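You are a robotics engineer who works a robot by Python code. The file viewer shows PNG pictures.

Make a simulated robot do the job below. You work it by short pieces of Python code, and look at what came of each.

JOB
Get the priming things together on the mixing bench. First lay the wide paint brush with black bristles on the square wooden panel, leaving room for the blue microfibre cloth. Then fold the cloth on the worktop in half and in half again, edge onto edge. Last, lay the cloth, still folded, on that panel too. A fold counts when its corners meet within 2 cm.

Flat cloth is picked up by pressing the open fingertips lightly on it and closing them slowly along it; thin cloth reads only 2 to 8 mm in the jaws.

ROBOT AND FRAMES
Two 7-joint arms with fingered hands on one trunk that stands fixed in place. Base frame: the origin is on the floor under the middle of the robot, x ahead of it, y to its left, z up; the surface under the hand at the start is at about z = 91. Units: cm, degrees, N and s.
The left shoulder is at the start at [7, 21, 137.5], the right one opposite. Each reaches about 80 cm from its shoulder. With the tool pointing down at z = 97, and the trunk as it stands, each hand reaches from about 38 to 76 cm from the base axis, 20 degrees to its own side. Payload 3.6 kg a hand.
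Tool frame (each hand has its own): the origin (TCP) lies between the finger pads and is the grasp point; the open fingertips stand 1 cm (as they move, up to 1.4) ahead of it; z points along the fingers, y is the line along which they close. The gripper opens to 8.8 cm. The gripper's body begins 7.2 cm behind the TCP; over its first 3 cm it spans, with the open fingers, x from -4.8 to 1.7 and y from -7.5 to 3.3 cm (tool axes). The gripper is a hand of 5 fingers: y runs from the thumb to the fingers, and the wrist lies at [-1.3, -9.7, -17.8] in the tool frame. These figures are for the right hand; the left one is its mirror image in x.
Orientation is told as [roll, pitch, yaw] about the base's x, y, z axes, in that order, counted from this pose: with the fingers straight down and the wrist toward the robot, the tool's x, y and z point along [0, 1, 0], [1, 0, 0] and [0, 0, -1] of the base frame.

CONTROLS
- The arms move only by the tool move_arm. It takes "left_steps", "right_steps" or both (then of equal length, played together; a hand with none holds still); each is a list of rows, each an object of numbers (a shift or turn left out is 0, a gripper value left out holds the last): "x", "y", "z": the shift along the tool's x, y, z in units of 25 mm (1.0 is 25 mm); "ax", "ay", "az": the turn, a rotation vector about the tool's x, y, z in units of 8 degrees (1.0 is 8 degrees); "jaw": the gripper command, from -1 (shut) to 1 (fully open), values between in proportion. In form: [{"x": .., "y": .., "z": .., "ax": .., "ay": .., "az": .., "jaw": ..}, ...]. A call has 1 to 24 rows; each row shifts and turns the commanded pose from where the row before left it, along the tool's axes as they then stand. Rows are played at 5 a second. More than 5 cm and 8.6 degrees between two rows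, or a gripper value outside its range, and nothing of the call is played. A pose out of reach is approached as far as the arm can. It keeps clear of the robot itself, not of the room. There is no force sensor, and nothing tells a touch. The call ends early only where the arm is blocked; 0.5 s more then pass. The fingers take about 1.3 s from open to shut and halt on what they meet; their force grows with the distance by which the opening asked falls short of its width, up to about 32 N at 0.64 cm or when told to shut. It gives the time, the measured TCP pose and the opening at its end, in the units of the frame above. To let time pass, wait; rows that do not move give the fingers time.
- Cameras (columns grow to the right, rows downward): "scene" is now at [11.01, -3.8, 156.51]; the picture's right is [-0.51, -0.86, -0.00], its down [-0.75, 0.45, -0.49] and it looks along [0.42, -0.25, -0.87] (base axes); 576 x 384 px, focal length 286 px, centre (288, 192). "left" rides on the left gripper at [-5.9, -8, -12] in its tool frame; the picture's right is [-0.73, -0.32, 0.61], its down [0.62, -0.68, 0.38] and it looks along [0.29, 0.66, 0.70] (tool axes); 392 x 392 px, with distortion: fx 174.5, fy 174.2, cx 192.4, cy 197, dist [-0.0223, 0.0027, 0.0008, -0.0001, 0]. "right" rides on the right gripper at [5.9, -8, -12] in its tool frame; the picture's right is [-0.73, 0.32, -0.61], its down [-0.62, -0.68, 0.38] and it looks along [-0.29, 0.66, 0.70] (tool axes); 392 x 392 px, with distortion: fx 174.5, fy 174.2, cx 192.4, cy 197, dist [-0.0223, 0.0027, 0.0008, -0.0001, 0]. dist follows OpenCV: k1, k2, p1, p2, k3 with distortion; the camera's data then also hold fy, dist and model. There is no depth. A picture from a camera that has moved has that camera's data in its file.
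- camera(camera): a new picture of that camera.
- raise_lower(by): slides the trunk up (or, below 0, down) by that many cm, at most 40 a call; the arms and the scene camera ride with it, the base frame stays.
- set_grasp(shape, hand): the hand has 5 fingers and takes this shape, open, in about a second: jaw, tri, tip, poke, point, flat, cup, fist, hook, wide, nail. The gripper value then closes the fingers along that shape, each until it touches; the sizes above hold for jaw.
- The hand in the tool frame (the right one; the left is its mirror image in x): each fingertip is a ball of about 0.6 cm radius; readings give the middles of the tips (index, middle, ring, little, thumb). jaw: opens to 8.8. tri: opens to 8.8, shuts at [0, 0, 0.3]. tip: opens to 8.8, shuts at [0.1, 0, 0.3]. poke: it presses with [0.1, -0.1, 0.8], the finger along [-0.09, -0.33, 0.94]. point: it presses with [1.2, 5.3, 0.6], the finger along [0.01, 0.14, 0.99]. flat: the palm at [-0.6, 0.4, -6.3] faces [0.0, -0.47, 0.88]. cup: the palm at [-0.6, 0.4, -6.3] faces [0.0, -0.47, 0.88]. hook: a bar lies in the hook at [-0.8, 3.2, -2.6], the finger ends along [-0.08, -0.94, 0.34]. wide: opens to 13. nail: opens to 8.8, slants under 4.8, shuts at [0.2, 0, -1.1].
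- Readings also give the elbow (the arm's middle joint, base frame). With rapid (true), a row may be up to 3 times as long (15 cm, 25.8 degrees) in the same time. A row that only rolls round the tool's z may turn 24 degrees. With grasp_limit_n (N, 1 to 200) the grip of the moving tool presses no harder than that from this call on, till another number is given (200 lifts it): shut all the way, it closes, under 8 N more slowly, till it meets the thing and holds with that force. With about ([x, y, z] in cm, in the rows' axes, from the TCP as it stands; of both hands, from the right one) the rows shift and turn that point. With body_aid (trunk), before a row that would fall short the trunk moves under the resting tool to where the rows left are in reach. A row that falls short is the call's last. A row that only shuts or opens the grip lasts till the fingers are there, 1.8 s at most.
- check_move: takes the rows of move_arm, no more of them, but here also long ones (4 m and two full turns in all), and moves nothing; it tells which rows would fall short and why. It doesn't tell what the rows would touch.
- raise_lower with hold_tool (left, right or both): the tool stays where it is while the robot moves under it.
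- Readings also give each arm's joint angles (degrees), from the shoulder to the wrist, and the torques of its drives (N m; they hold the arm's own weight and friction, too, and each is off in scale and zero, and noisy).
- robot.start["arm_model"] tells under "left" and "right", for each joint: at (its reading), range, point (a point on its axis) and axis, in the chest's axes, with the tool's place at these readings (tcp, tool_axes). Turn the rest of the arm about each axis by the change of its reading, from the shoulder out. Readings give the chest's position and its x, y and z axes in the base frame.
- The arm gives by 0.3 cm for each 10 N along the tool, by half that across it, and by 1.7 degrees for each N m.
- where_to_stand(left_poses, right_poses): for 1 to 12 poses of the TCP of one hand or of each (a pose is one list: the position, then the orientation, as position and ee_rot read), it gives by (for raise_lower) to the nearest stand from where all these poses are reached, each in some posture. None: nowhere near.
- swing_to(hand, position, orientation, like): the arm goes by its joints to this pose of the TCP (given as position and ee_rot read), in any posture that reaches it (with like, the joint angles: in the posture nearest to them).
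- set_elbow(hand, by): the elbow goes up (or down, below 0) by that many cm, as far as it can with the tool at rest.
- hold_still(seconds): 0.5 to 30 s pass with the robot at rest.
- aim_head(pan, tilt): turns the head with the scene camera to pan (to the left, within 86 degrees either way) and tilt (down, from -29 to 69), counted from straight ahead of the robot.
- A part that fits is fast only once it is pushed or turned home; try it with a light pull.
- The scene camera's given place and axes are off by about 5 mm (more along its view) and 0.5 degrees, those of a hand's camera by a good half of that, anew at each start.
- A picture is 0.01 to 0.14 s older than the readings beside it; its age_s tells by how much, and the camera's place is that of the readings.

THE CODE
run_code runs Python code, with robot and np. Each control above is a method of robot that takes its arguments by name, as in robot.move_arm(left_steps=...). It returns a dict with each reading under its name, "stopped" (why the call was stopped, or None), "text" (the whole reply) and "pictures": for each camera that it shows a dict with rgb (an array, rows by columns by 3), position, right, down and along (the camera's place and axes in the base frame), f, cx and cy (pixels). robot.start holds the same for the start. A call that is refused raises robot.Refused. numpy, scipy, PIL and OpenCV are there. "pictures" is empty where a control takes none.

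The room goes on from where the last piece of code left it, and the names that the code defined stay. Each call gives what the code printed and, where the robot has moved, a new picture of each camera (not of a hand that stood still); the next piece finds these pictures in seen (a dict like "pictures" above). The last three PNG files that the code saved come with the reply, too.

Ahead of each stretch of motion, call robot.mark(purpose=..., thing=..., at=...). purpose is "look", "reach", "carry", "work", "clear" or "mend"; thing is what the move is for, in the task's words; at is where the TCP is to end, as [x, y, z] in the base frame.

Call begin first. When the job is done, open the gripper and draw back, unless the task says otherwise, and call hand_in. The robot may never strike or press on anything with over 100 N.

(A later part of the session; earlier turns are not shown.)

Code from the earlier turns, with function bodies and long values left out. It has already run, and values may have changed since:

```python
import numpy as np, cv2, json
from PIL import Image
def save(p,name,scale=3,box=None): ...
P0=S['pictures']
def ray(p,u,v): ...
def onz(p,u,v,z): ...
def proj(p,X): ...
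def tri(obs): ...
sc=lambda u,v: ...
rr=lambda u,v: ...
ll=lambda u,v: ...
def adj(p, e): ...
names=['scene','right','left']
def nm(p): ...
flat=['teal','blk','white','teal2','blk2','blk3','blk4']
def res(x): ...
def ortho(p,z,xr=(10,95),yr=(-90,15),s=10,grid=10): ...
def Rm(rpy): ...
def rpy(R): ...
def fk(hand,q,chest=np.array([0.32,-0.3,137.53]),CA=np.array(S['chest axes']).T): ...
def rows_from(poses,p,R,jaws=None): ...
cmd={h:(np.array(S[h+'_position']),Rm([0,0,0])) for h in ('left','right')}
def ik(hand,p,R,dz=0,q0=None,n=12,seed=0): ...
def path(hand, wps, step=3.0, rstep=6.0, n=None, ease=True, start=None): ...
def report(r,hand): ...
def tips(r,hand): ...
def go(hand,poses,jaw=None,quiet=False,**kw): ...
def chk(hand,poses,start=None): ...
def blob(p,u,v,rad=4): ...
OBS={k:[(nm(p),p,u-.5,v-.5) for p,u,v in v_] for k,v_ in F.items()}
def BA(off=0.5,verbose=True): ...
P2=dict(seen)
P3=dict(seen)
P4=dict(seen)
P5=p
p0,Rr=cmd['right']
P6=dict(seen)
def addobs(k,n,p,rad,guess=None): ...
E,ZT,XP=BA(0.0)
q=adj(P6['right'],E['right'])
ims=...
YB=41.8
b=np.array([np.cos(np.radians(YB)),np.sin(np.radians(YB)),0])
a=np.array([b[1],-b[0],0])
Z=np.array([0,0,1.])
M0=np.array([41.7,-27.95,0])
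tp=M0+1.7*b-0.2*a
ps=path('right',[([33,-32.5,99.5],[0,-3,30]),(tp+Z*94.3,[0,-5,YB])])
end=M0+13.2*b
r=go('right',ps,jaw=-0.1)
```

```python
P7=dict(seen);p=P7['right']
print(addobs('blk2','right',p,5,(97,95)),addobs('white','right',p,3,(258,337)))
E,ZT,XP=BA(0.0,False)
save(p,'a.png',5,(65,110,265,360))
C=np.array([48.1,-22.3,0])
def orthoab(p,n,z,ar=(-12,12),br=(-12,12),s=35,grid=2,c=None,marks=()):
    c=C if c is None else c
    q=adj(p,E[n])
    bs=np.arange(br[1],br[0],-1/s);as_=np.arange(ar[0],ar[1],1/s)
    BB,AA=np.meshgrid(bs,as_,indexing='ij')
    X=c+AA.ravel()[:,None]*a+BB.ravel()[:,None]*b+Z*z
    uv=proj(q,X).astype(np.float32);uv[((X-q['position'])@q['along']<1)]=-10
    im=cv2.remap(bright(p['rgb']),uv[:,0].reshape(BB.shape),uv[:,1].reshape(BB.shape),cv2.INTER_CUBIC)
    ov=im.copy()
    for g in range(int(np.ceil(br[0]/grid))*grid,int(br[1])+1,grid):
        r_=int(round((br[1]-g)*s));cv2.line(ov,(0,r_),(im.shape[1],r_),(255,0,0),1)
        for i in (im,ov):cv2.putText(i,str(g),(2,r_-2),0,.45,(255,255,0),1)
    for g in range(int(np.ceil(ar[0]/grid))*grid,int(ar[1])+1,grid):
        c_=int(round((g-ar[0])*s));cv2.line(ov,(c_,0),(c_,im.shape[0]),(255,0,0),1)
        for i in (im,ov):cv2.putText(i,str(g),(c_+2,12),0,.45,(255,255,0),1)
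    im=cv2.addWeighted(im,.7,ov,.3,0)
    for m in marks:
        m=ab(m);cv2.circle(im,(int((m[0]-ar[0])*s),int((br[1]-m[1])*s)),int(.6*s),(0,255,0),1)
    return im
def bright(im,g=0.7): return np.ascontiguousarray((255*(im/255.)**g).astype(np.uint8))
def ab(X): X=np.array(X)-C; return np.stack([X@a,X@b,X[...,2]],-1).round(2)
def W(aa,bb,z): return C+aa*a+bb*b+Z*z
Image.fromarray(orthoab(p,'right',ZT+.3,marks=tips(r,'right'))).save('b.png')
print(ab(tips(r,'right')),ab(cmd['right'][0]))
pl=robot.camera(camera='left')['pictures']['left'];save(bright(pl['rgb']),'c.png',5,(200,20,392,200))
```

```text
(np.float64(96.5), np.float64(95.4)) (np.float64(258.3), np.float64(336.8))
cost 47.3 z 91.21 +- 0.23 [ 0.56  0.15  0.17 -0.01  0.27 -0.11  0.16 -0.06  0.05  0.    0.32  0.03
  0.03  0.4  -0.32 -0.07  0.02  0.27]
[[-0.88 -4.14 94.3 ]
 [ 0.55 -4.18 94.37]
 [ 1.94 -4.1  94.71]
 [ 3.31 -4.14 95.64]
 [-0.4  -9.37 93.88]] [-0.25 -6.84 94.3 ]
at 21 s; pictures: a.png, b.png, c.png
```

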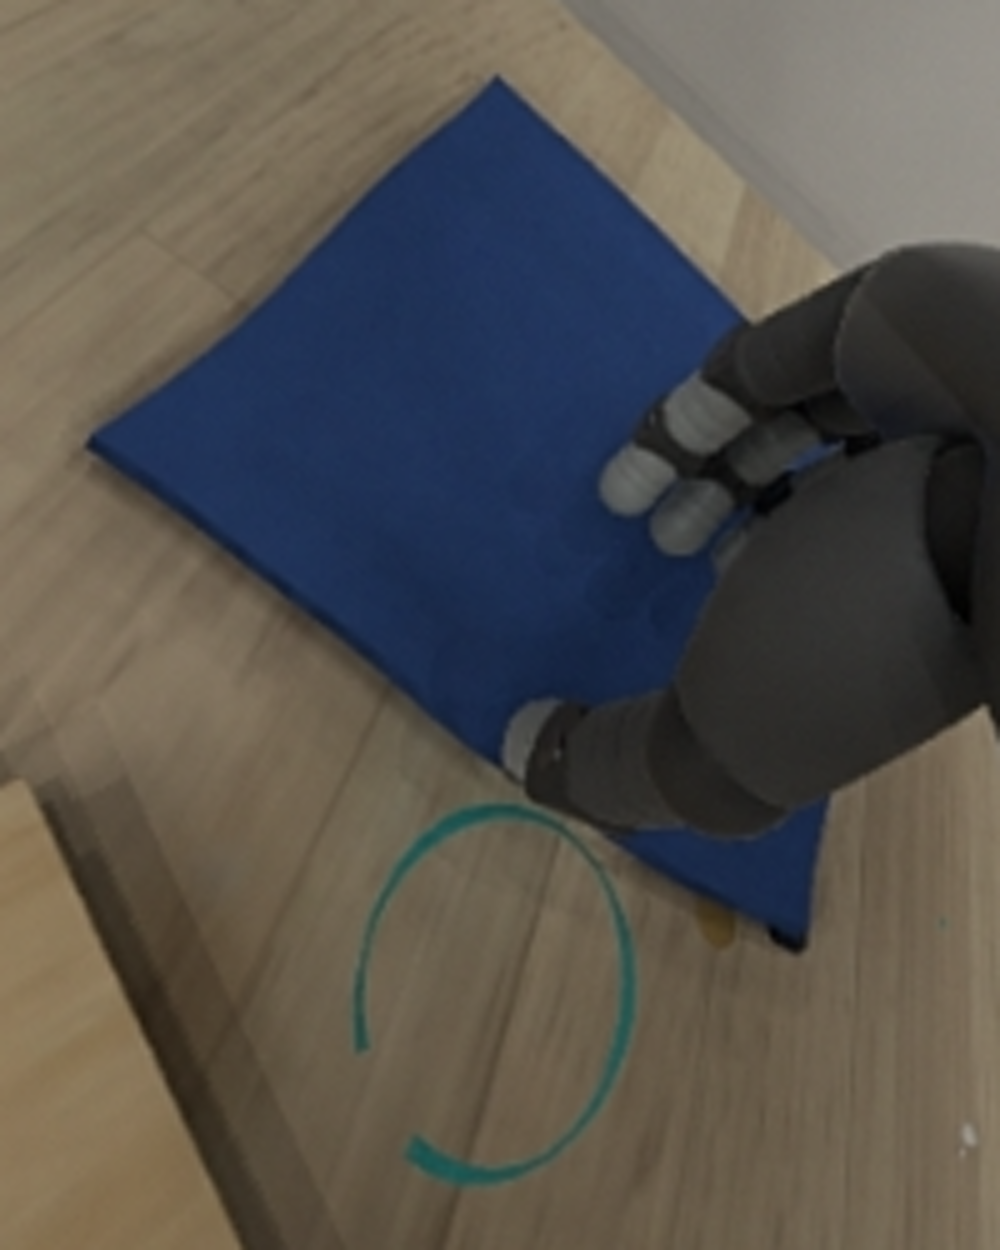

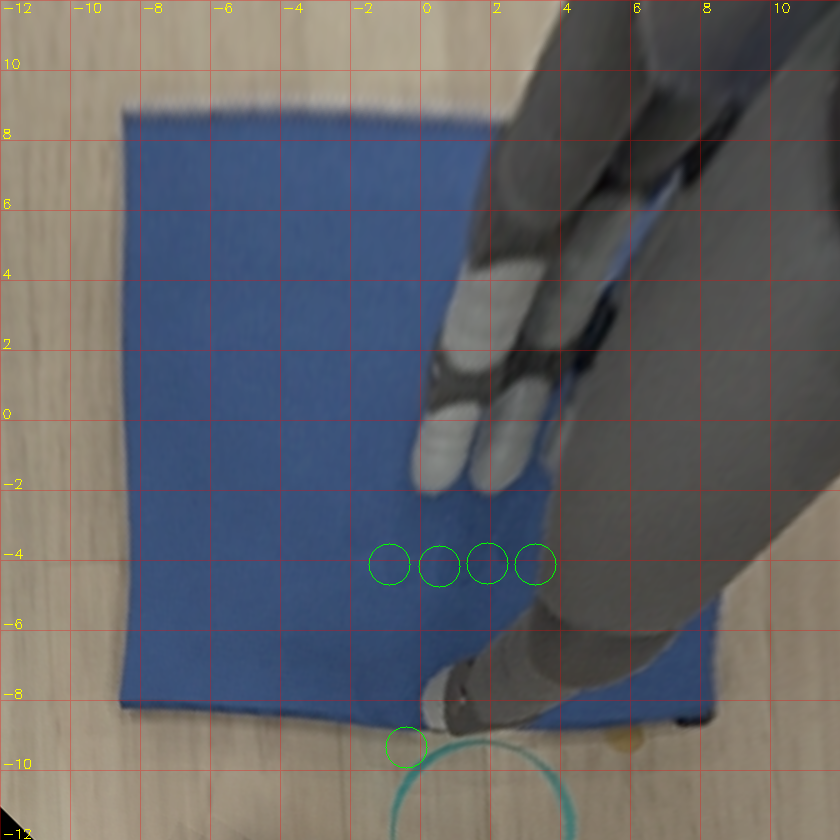

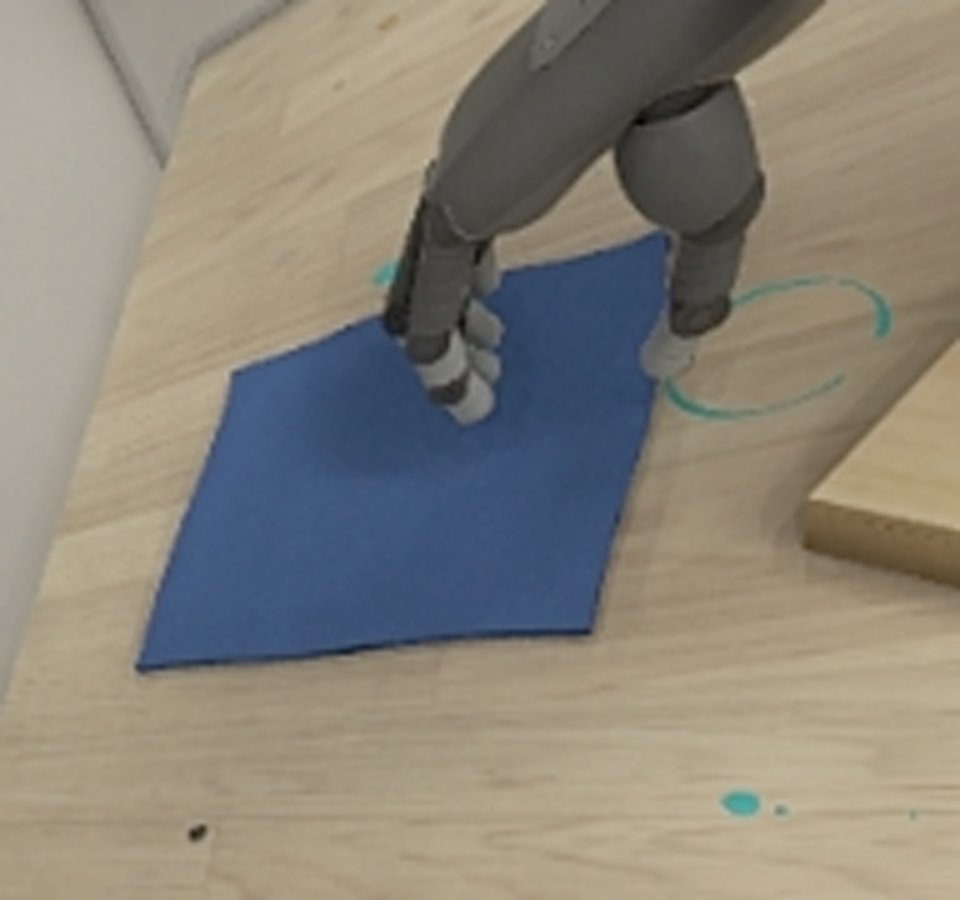

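```python
def views(tag='',boxR=(65,110,305,360),boxL=(200,20,392,200),boxS=(215,120,345,230)):
    out={n:robot.camera(camera=n)['pictures'][n] for n in names}
    save(bright(out['right']['rgb']),'a.png',4,boxR);save(bright(out['left']['rgb']),'b.png',5,boxL);save(bright(out['scene']['rgb']),'c.png',7,boxS)
    return out
r=go('right',path('right',[(W(-0.25,-7.1,92.0),[0,-3.5,YB])],step=0.7))
print(ab(tips(r,'right')))
V8=views()
```

```text
t 21.9 stopped None
  position [42.62, -26.69, 92.18]
  ee_rot [-0.2, -3.6, 41.8]
  opening 3.95
  fingertips [[0.53, 2.64, 0.36], [-0.9, 2.61, 0.28], [-2.29, 2.72, -0.05], [-3.66, 2.77, -0.99], [0.03, -2.71, 0.26]]
  joint angles [12.5, 63.3, -48.0, 102.5, 64.6, -26.5, -15.1]
  joint torques [8.58, 6.47, 3.48, 2.23, 0.0, 0.2, 0.03]
  elbow [12.17, -47.3, 122.54]
  cmd [ 42.64 -26.85  92.  ] [ 0.  -3.5 41.8] chest [0.35, -0.33, 137.53]
[[-0.91 -4.35 91.98]
 [ 0.52 -4.39 92.07]
 [ 1.91 -4.3  92.41]
 [ 3.28 -4.31 93.35]
 [-0.41 -9.7  91.75]]
at 22 s; pictures: scene, right, a.png, b.png, c.png
```

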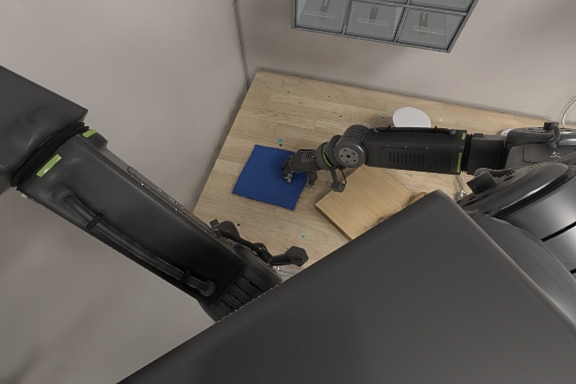

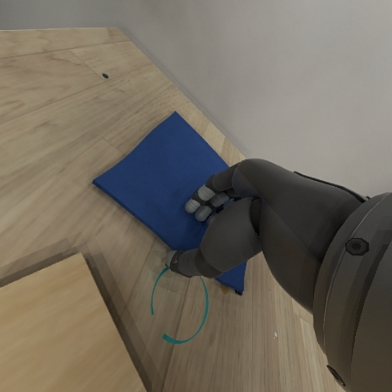

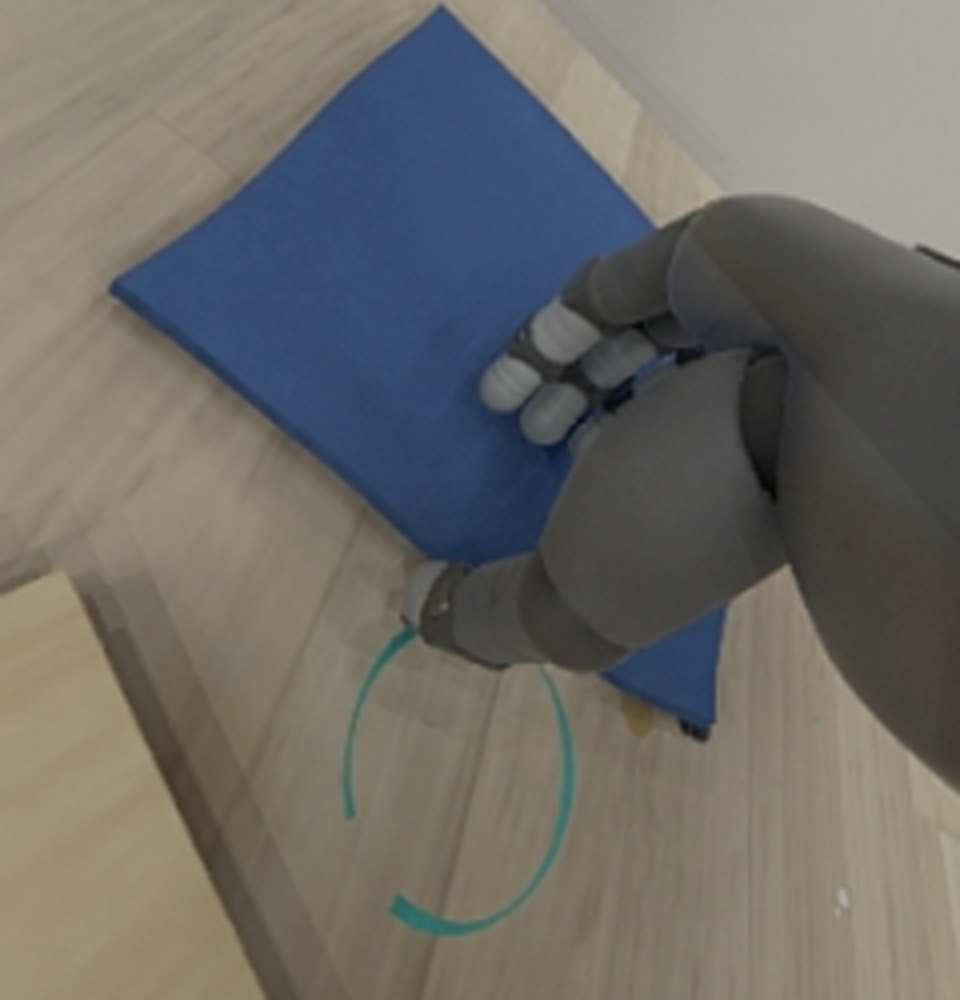

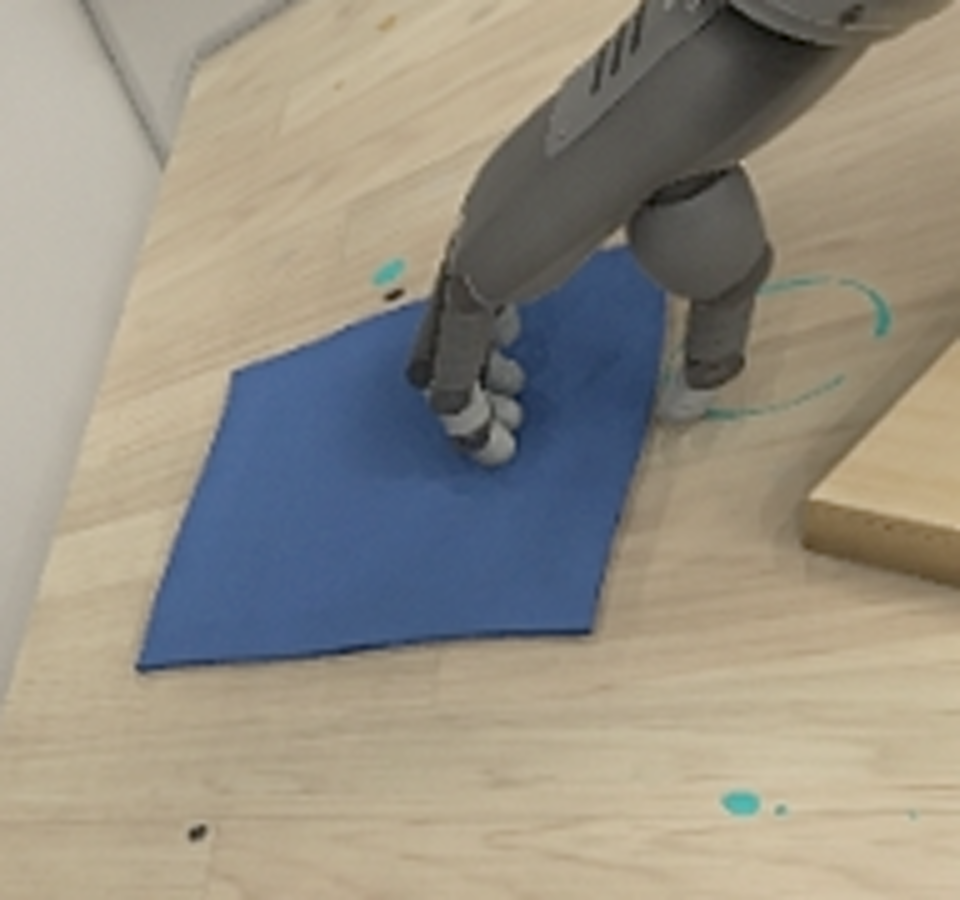

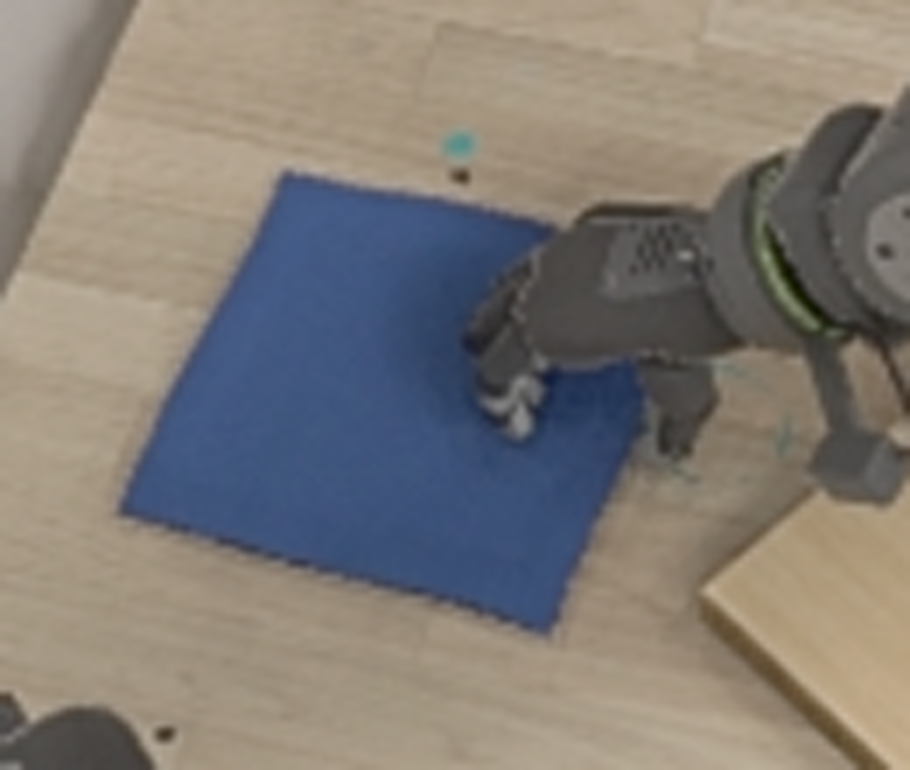

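```python
robot.mark(purpose='work',thing='blue microfibre cloth',at=[float(v) for v in W(-0.25,-5.5,91.85)])
Rr=Rm([0,-2.2,YB])
ps=[(W(-0.25,-7.1,91.85),Rr)]*2+[(W(-0.25,-7.1+0.16*i,91.85),Rr) for i in range(1,6)]
r=go('right',ps,jaw=[None,None]+[-0.1-0.085*i for i in range(1,6)])
print(ab(tips(r,'right')))
V9=views()
```

```text
t 23.9 stopped None
  position [43.05, -26.12, 92.18]
  ee_rot [0.2, -2.3, 41.8]
  opening 1.7
  fingertips [[0.5, 1.09, 0.18], [-0.92, 1.23, 0.18], [-2.27, 1.06, 0.01], [-3.53, 1.22, -0.96], [0.05, -0.76, -0.03]]
  joint angles [14.1, 61.6, -48.2, 101.6, 63.5, -29.5, -14.1]
  joint torques [8.16, 6.15, 3.21, 1.31, -0.17, 0.1, -0.07]
  elbow [13.07, -47.03, 121.97]
  cmd [ 43.24 -26.31  91.85] [ 0.  -2.2 41.8] chest [0.23, -0.26, 137.51]
[[-1.02 -5.21 92.05]
 [ 0.4  -5.07 92.05]
 [ 1.75 -5.25 92.2 ]
 [ 3.02 -5.13 93.18]
 [-0.57 -7.07 92.18]]
at 24 s; pictures: scene, right, a.png, b.png, c.png
```

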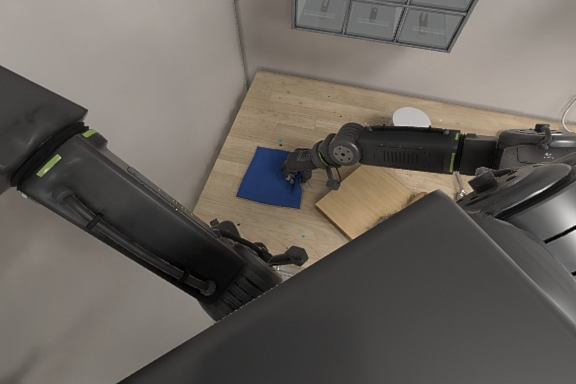

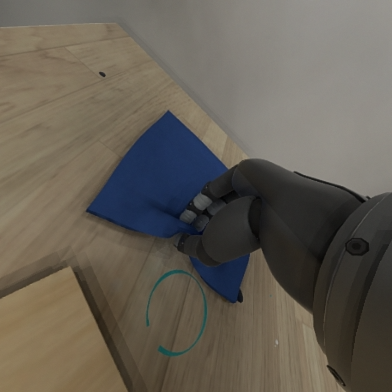

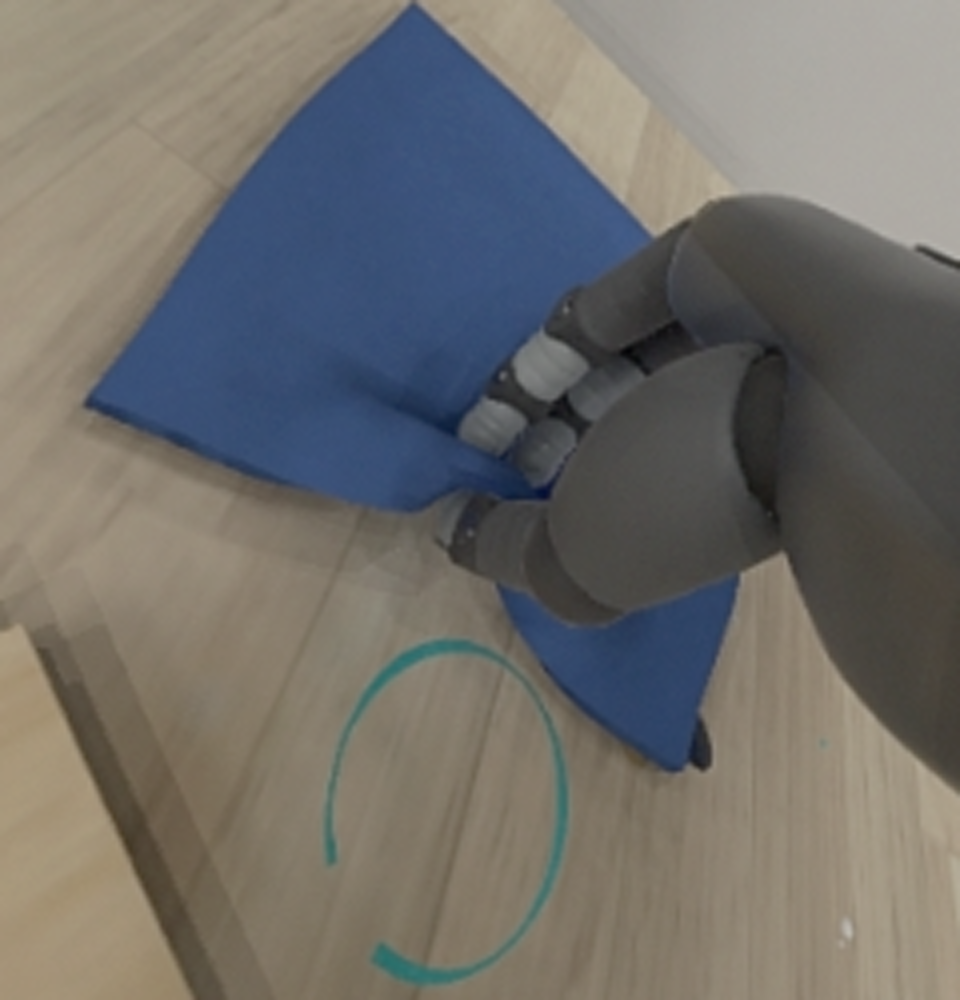

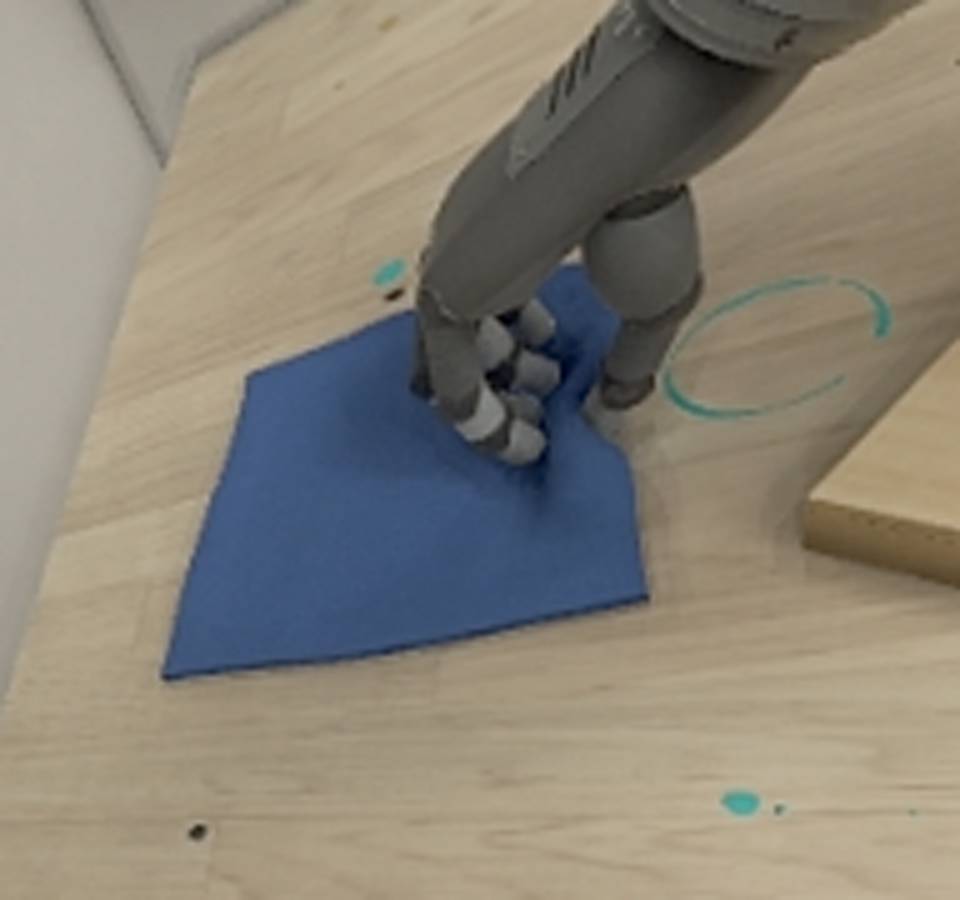

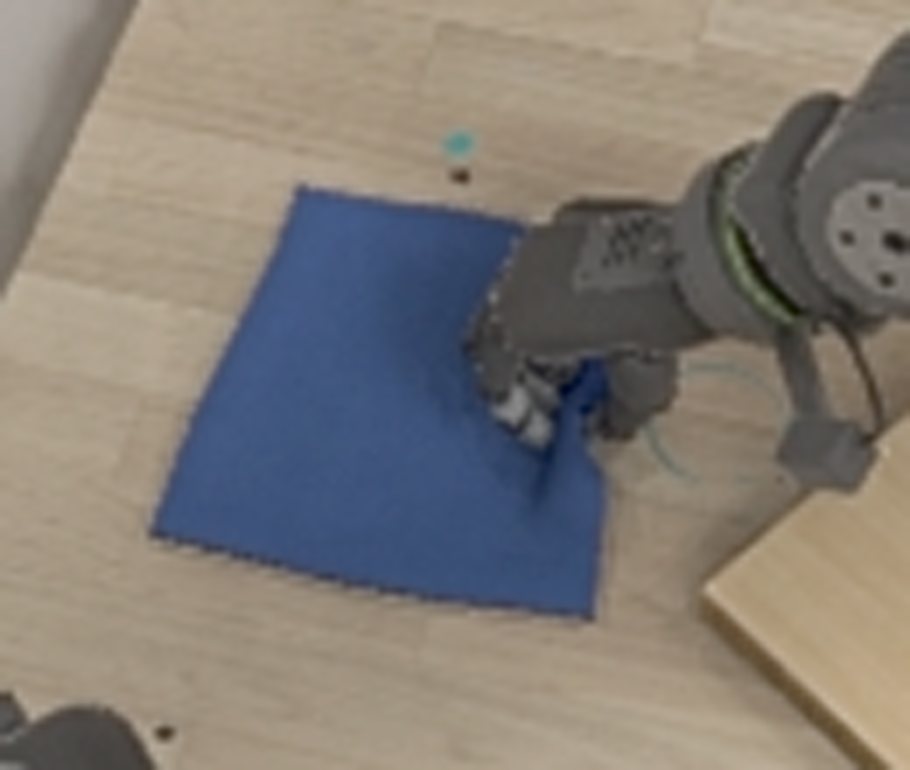

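```python
ps=[(W(-0.25,-6.3,91.95),Rr)]*4
r=go('right',ps,jaw=[-0.65,-0.77,-0.89,-1.])
r=go('right',path('right',[(W(-0.25,-5.9,94.5),[0,0,YB]),(W(-0.25,-4.2,97),[0,5,YB])],step=1.0))
print(ab(tips(r,'right')))
V10=views()
```

```text
t 25.7 stopped None
  position [43.02, -26.25, 92.1]
  ee_rot [0.2, -2.3, 41.8]
  opening 0.86
  fingertips [[0.53, 0.96, 0.25], [-0.99, 1.03, 0.28], [-2.28, 0.64, -0.09], [-3.68, 0.82, -1.01], [0.13, -0.49, 0.04]]
  joint angles [14.1, 61.6, -48.1, 101.9, 63.1, -29.6, -13.8]
  joint torques [7.96, 6.81, 3.45, 1.61, -0.04, 0.04, -0.08]
  elbow [13.07, -47.03, 121.97]
  cmd [ 43.24 -26.31  91.95] [ 0.  -2.2 41.8] chest [0.26, -0.26, 137.51]
t 27.9 stopped None
  position [44.75, -24.81, 97.06]
  ee_rot [0.1, 4.8, 41.9]
  opening 0.5
  fingertips [[0.53, 0.96, 0.25], [-0.94, 0.89, 0.33], [-2.29, 0.37, 0.16], [-3.65, 0.55, -1.03], [0.13, -0.49, 0.04]]
  joint angles [22.3, 60.0, -47.0, 107.3, 59.3, -47.8, -4.9]
  joint torques [10.35, 5.87, 4.23, 2.8, 0.03, 0.35, -0.05]
  elbow [15.32, -46.58, 122.6]
  cmd [ 44.8  -24.91  97.  ] [ 0.   5.  41.8] chest [0.38, -0.23, 137.4]
[[-0.89 -3.24 96.73]
 [ 0.58 -3.31 96.66]
 [ 1.93 -3.81 96.87]
 [ 3.29 -3.53 98.03]
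 [-0.49 -4.66 97.06]]
at 28 s; pictures: scene, right, a.png, b.png, c.png
```

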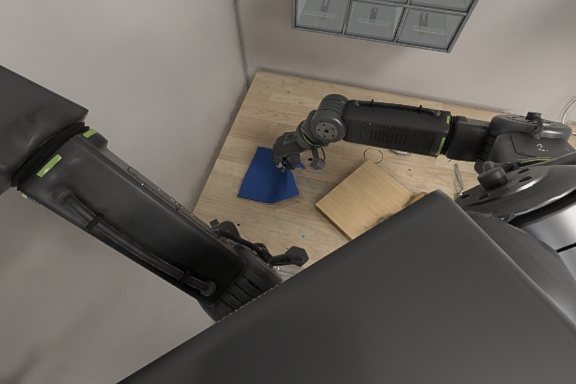

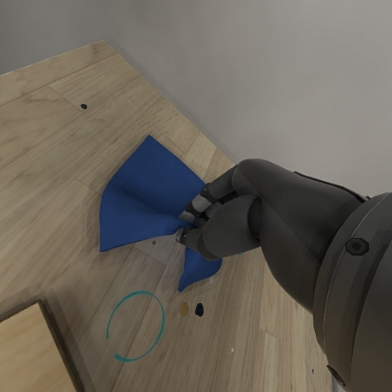

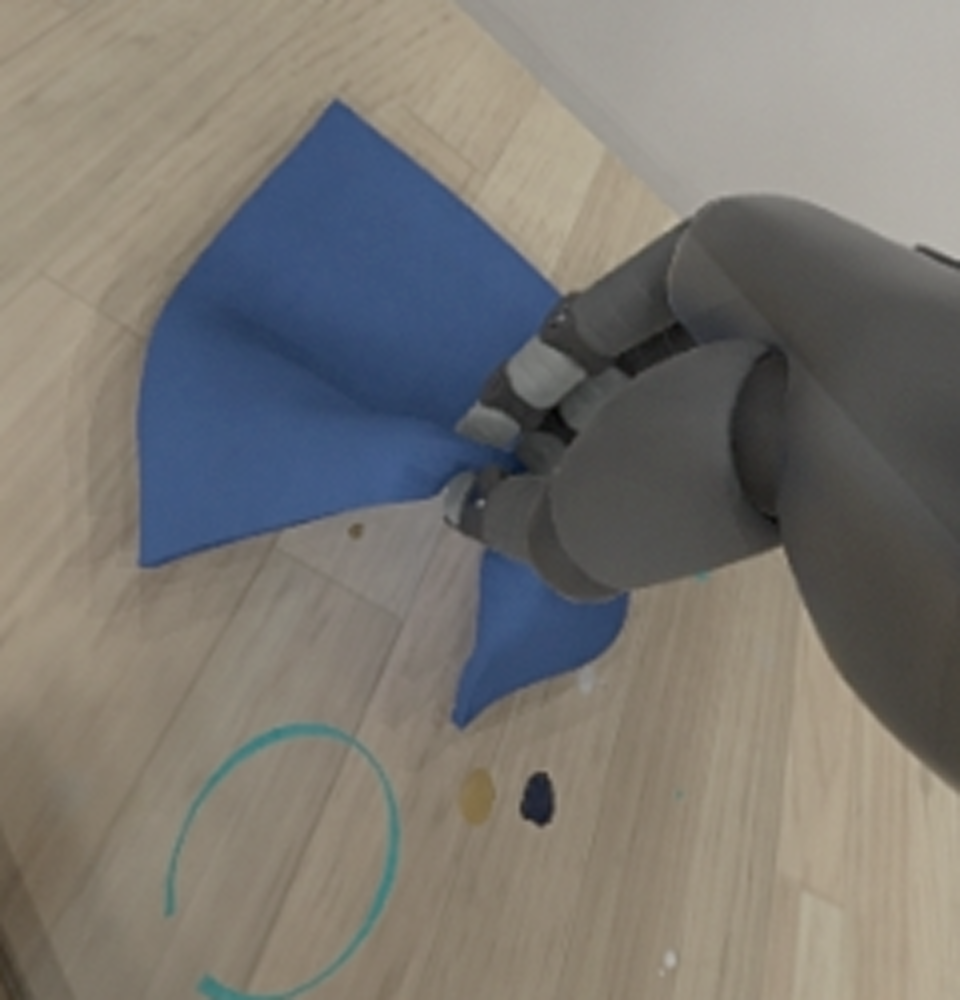

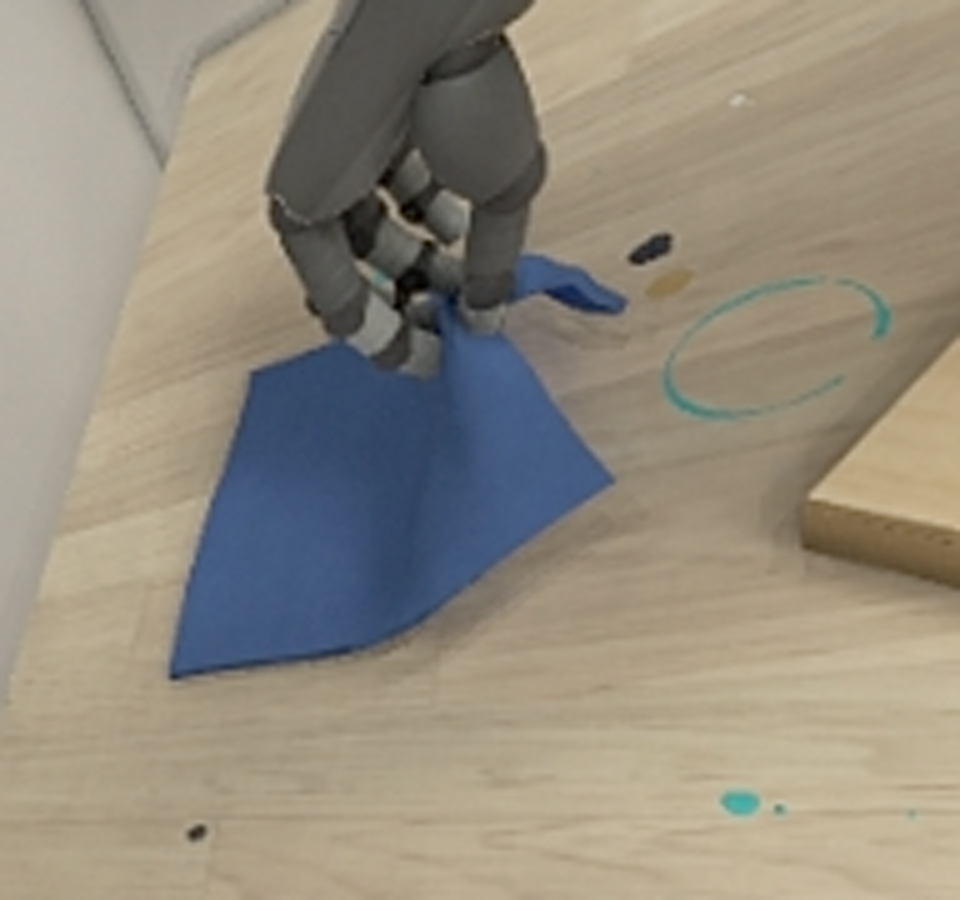

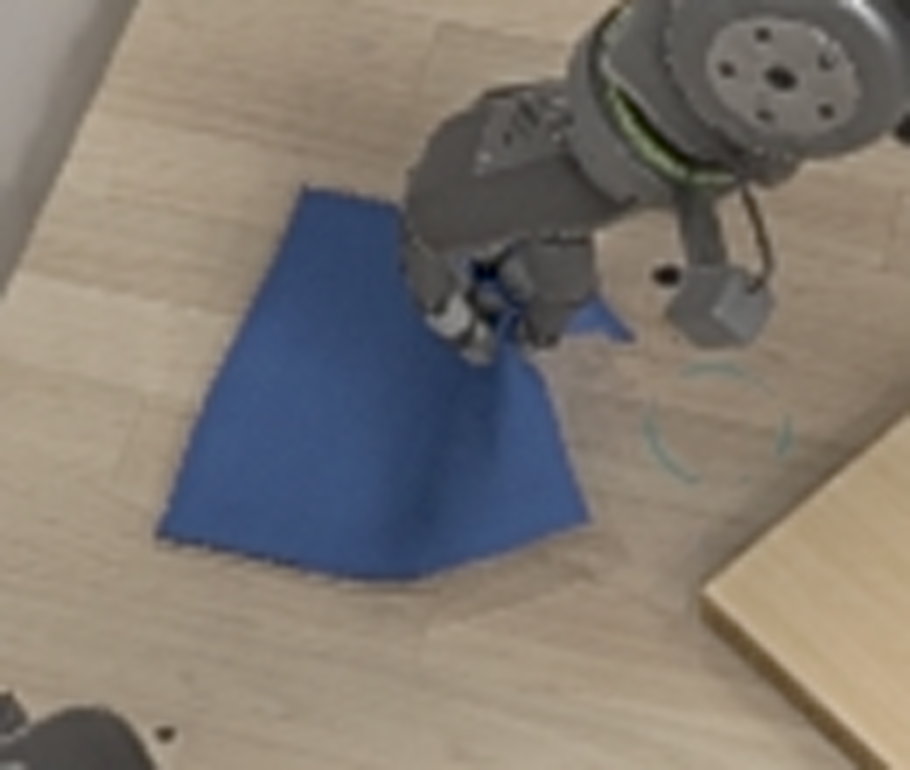

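```python
def T(V,R=None,L=None,Sx=None,boxR=(65,110),boxL=(200,20),boxS=(215,120)):
    o=[]
    if R: o.append((adj(V['right'],E['right']),boxR[0]+R[0]/4-.4,boxR[1]+R[1]/4-.4))
    if L: o.append((adj(V['left'],E['left']),boxL[0]+L[0]/5-.4,boxL[1]+L[1]/5-.4))
    if Sx: o.append((adj(V['scene'],E['scene']),boxS[0]+Sx[0]/7-.4,boxS[1]+Sx[1]/7-.4))
    X,e=tri(o); return ab(X),e
print('D',T(V10,(141,567),(614,482),(592,520)))
print('C',T(V10,(460,729),(627,305),(634,340)))
print('A',T(V10,(337,99),(170,678),(156,537)))
print('B',T(V10,None,(252,373),(304,186)))
print('flat: D',T(V8,(110,287),(592,632),(552,633)),'A',T(V8,(441,5),(137,668),(121,513)),'B',T(V8,None,(233,373),(284,172)))
```

```text
D (array([-4.86, -8.53, 93.99]), [0.09, 0.05, 0.07])
C (array([ 3.9 , -7.78, 92.71]), [0.1, 0.07, 0.05])
A (array([-8.91,  6.76, 91.56]), [0.18, 0.14, 0.04])
B (array([ 7.75,  7.1 , 91.66]), [0.02, 0.02])
flat: D (array([-8.47, -8.21, 91.61]), [0.03, 0.08, 0.07]) A (array([-8.43,  8.34, 91.69]), [0.04, 0.02, 0.05]) B (array([ 8.09,  8.11, 91.74]), [0.05, 0.05])
at 28 s; pictures: none, as the robot has not moved
```

```python
robot.mark(purpose='work',thing='blue microfibre cloth',at=[float(v) for v in W(-0.4,4.5,94.3)])
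ps=path('right',[(W(-0.3,-1,98.2),[0,18,YB]),(W(-0.4,2.8,97.0),[0,32,YB])],step=1.0,rstep=4)
print(len(ps));chk('right',ps+[(W(-0.4,4.6,94.3),Rm([0,40,YB]))])
r=go('right',ps)
print(ab(tips(r,'right')))
V11=views(boxR=(65,110,305,360))
```

```text
10
every row is in reach
right fingertips at the last pose, as now bent (base frame): [[51.2, -18.1, 93.5], [52.1, -19.2, 93.5], [52.8, -20.4, 94.0], [54.3, -20.8, 94.8], [50.7, -19.1, 94.6]]
t 30.5 stopped None
  position [49.69, -19.93, 96.92]
  ee_rot [0.2, 31.9, 42.2]
  opening 0.27
  fingertips [[0.48, 0.85, 0.29], [-0.94, 0.87, 0.3], [-2.26, 0.31, 0.08], [-3.65, 0.38, -0.94], [0.09, -0.61, 0.15]]
  joint angles [50.9, 36.9, -67.0, 83.4, 60.1, -79.0, -0.3]
  joint torques [16.6, 1.21, 3.78, 2.23, 0.0, 0.1, -0.07]
  elbow [27.93, -37.33, 122.06]
  cmd [ 49.92 -20.14  97.  ] [-0.  32.  41.8] chest [0.26, -0.15, 137.49]
[[-1.19  3.33 96.23]
 [ 0.23  3.35 96.2 ]
 [ 1.55  3.   96.68]
 [ 2.94  3.6  97.51]
 [-0.79  2.17 97.12]]
at 31 s; pictures: scene, right, a.png, b.png, c.png
```

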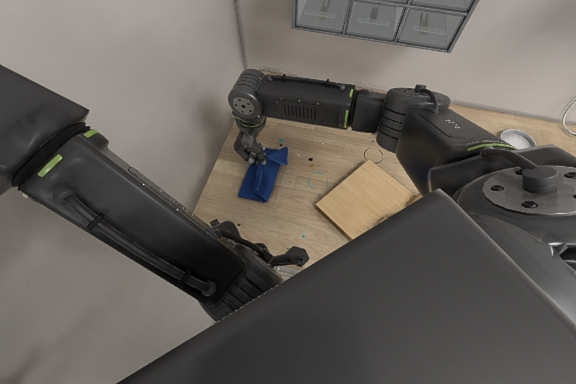

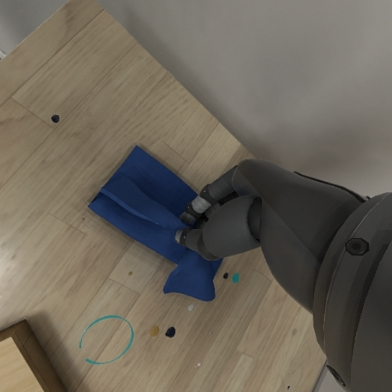

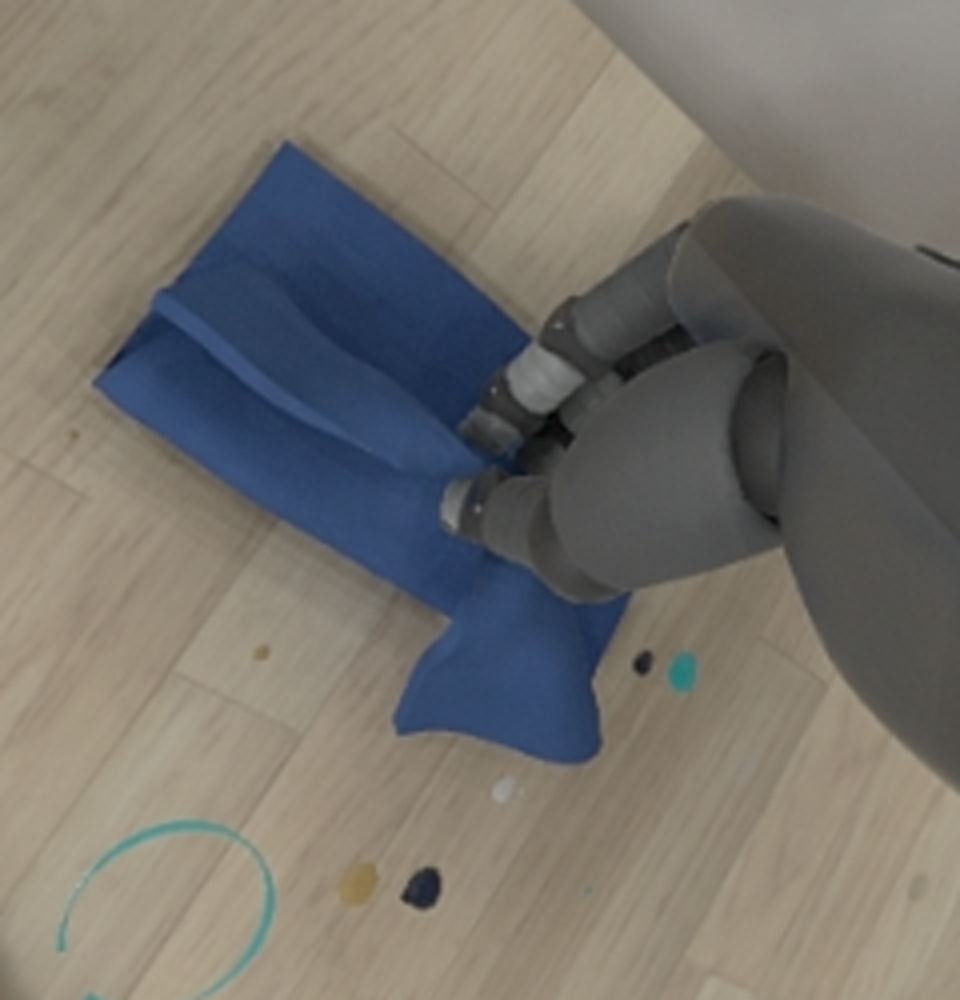

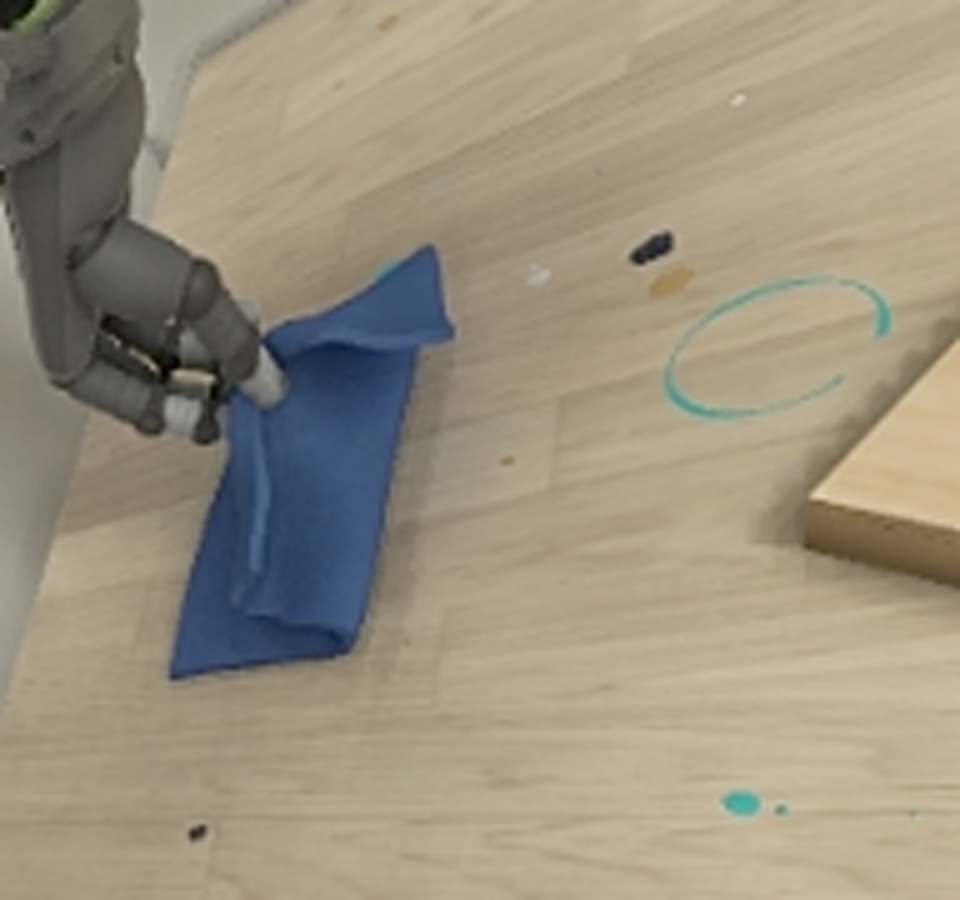

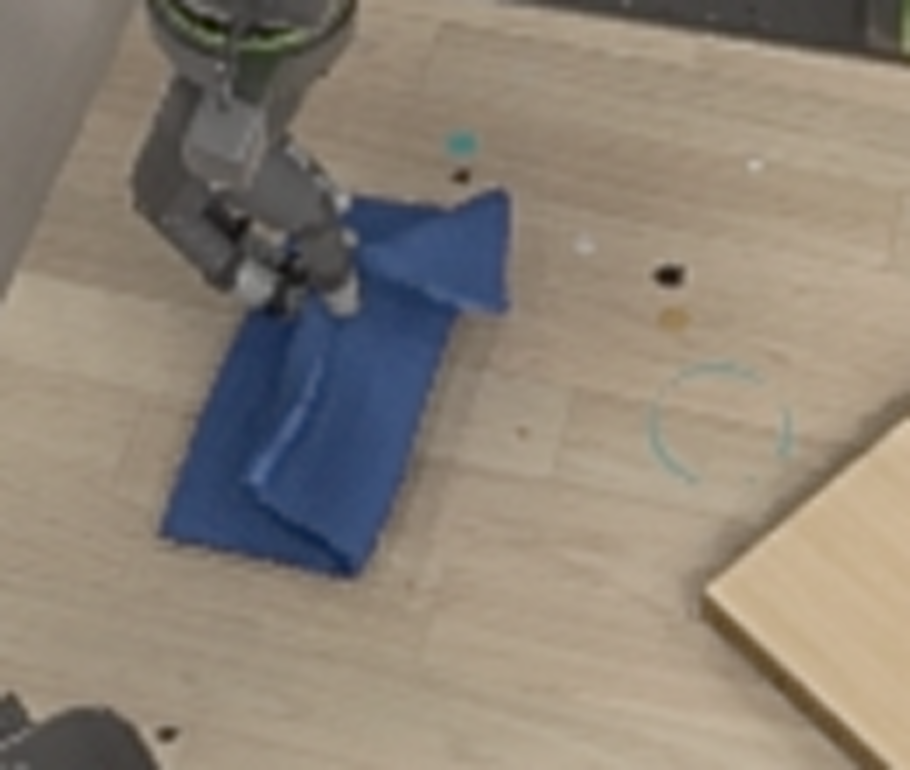

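```python
print('D',T(V11,(155,297),(236,603),(248,484)))
print('C?',T(V11,(398,735),(456,337),(508,313)))
print('bend',T(V11,(597,757),(432,243),(505,188)))
print('A',T(V11,(287,141),(170,678),(161,538)))
print('fold near',T(V11,(93,383),(352,650),(356,576)))
save(bright(V11['right']['rgb'],.55),'a.png',8,(130,180,250,310))
save(bright(V11['left']['rgb'],.55),'b.png',10,(220,60,310,165))
```

```text
D (array([-8.38,  2.26, 95.76]), [0.53, 0.49, 0.81])
C? (array([ 2.32, -3.2 , 94.76]), [0.12, 0.06, 0.07])
bend (array([ 8.12, -1.26, 94.41]), [0.06, 0.08, 0.08])
A (array([-8.94,  6.76, 91.45]), [0.2, 0.06, 0.14])
fold near (array([-8.51, -0.91, 91.86]), [0.09, 0.1, 0.12])
at 31 s; pictures: a.png, b.png
```

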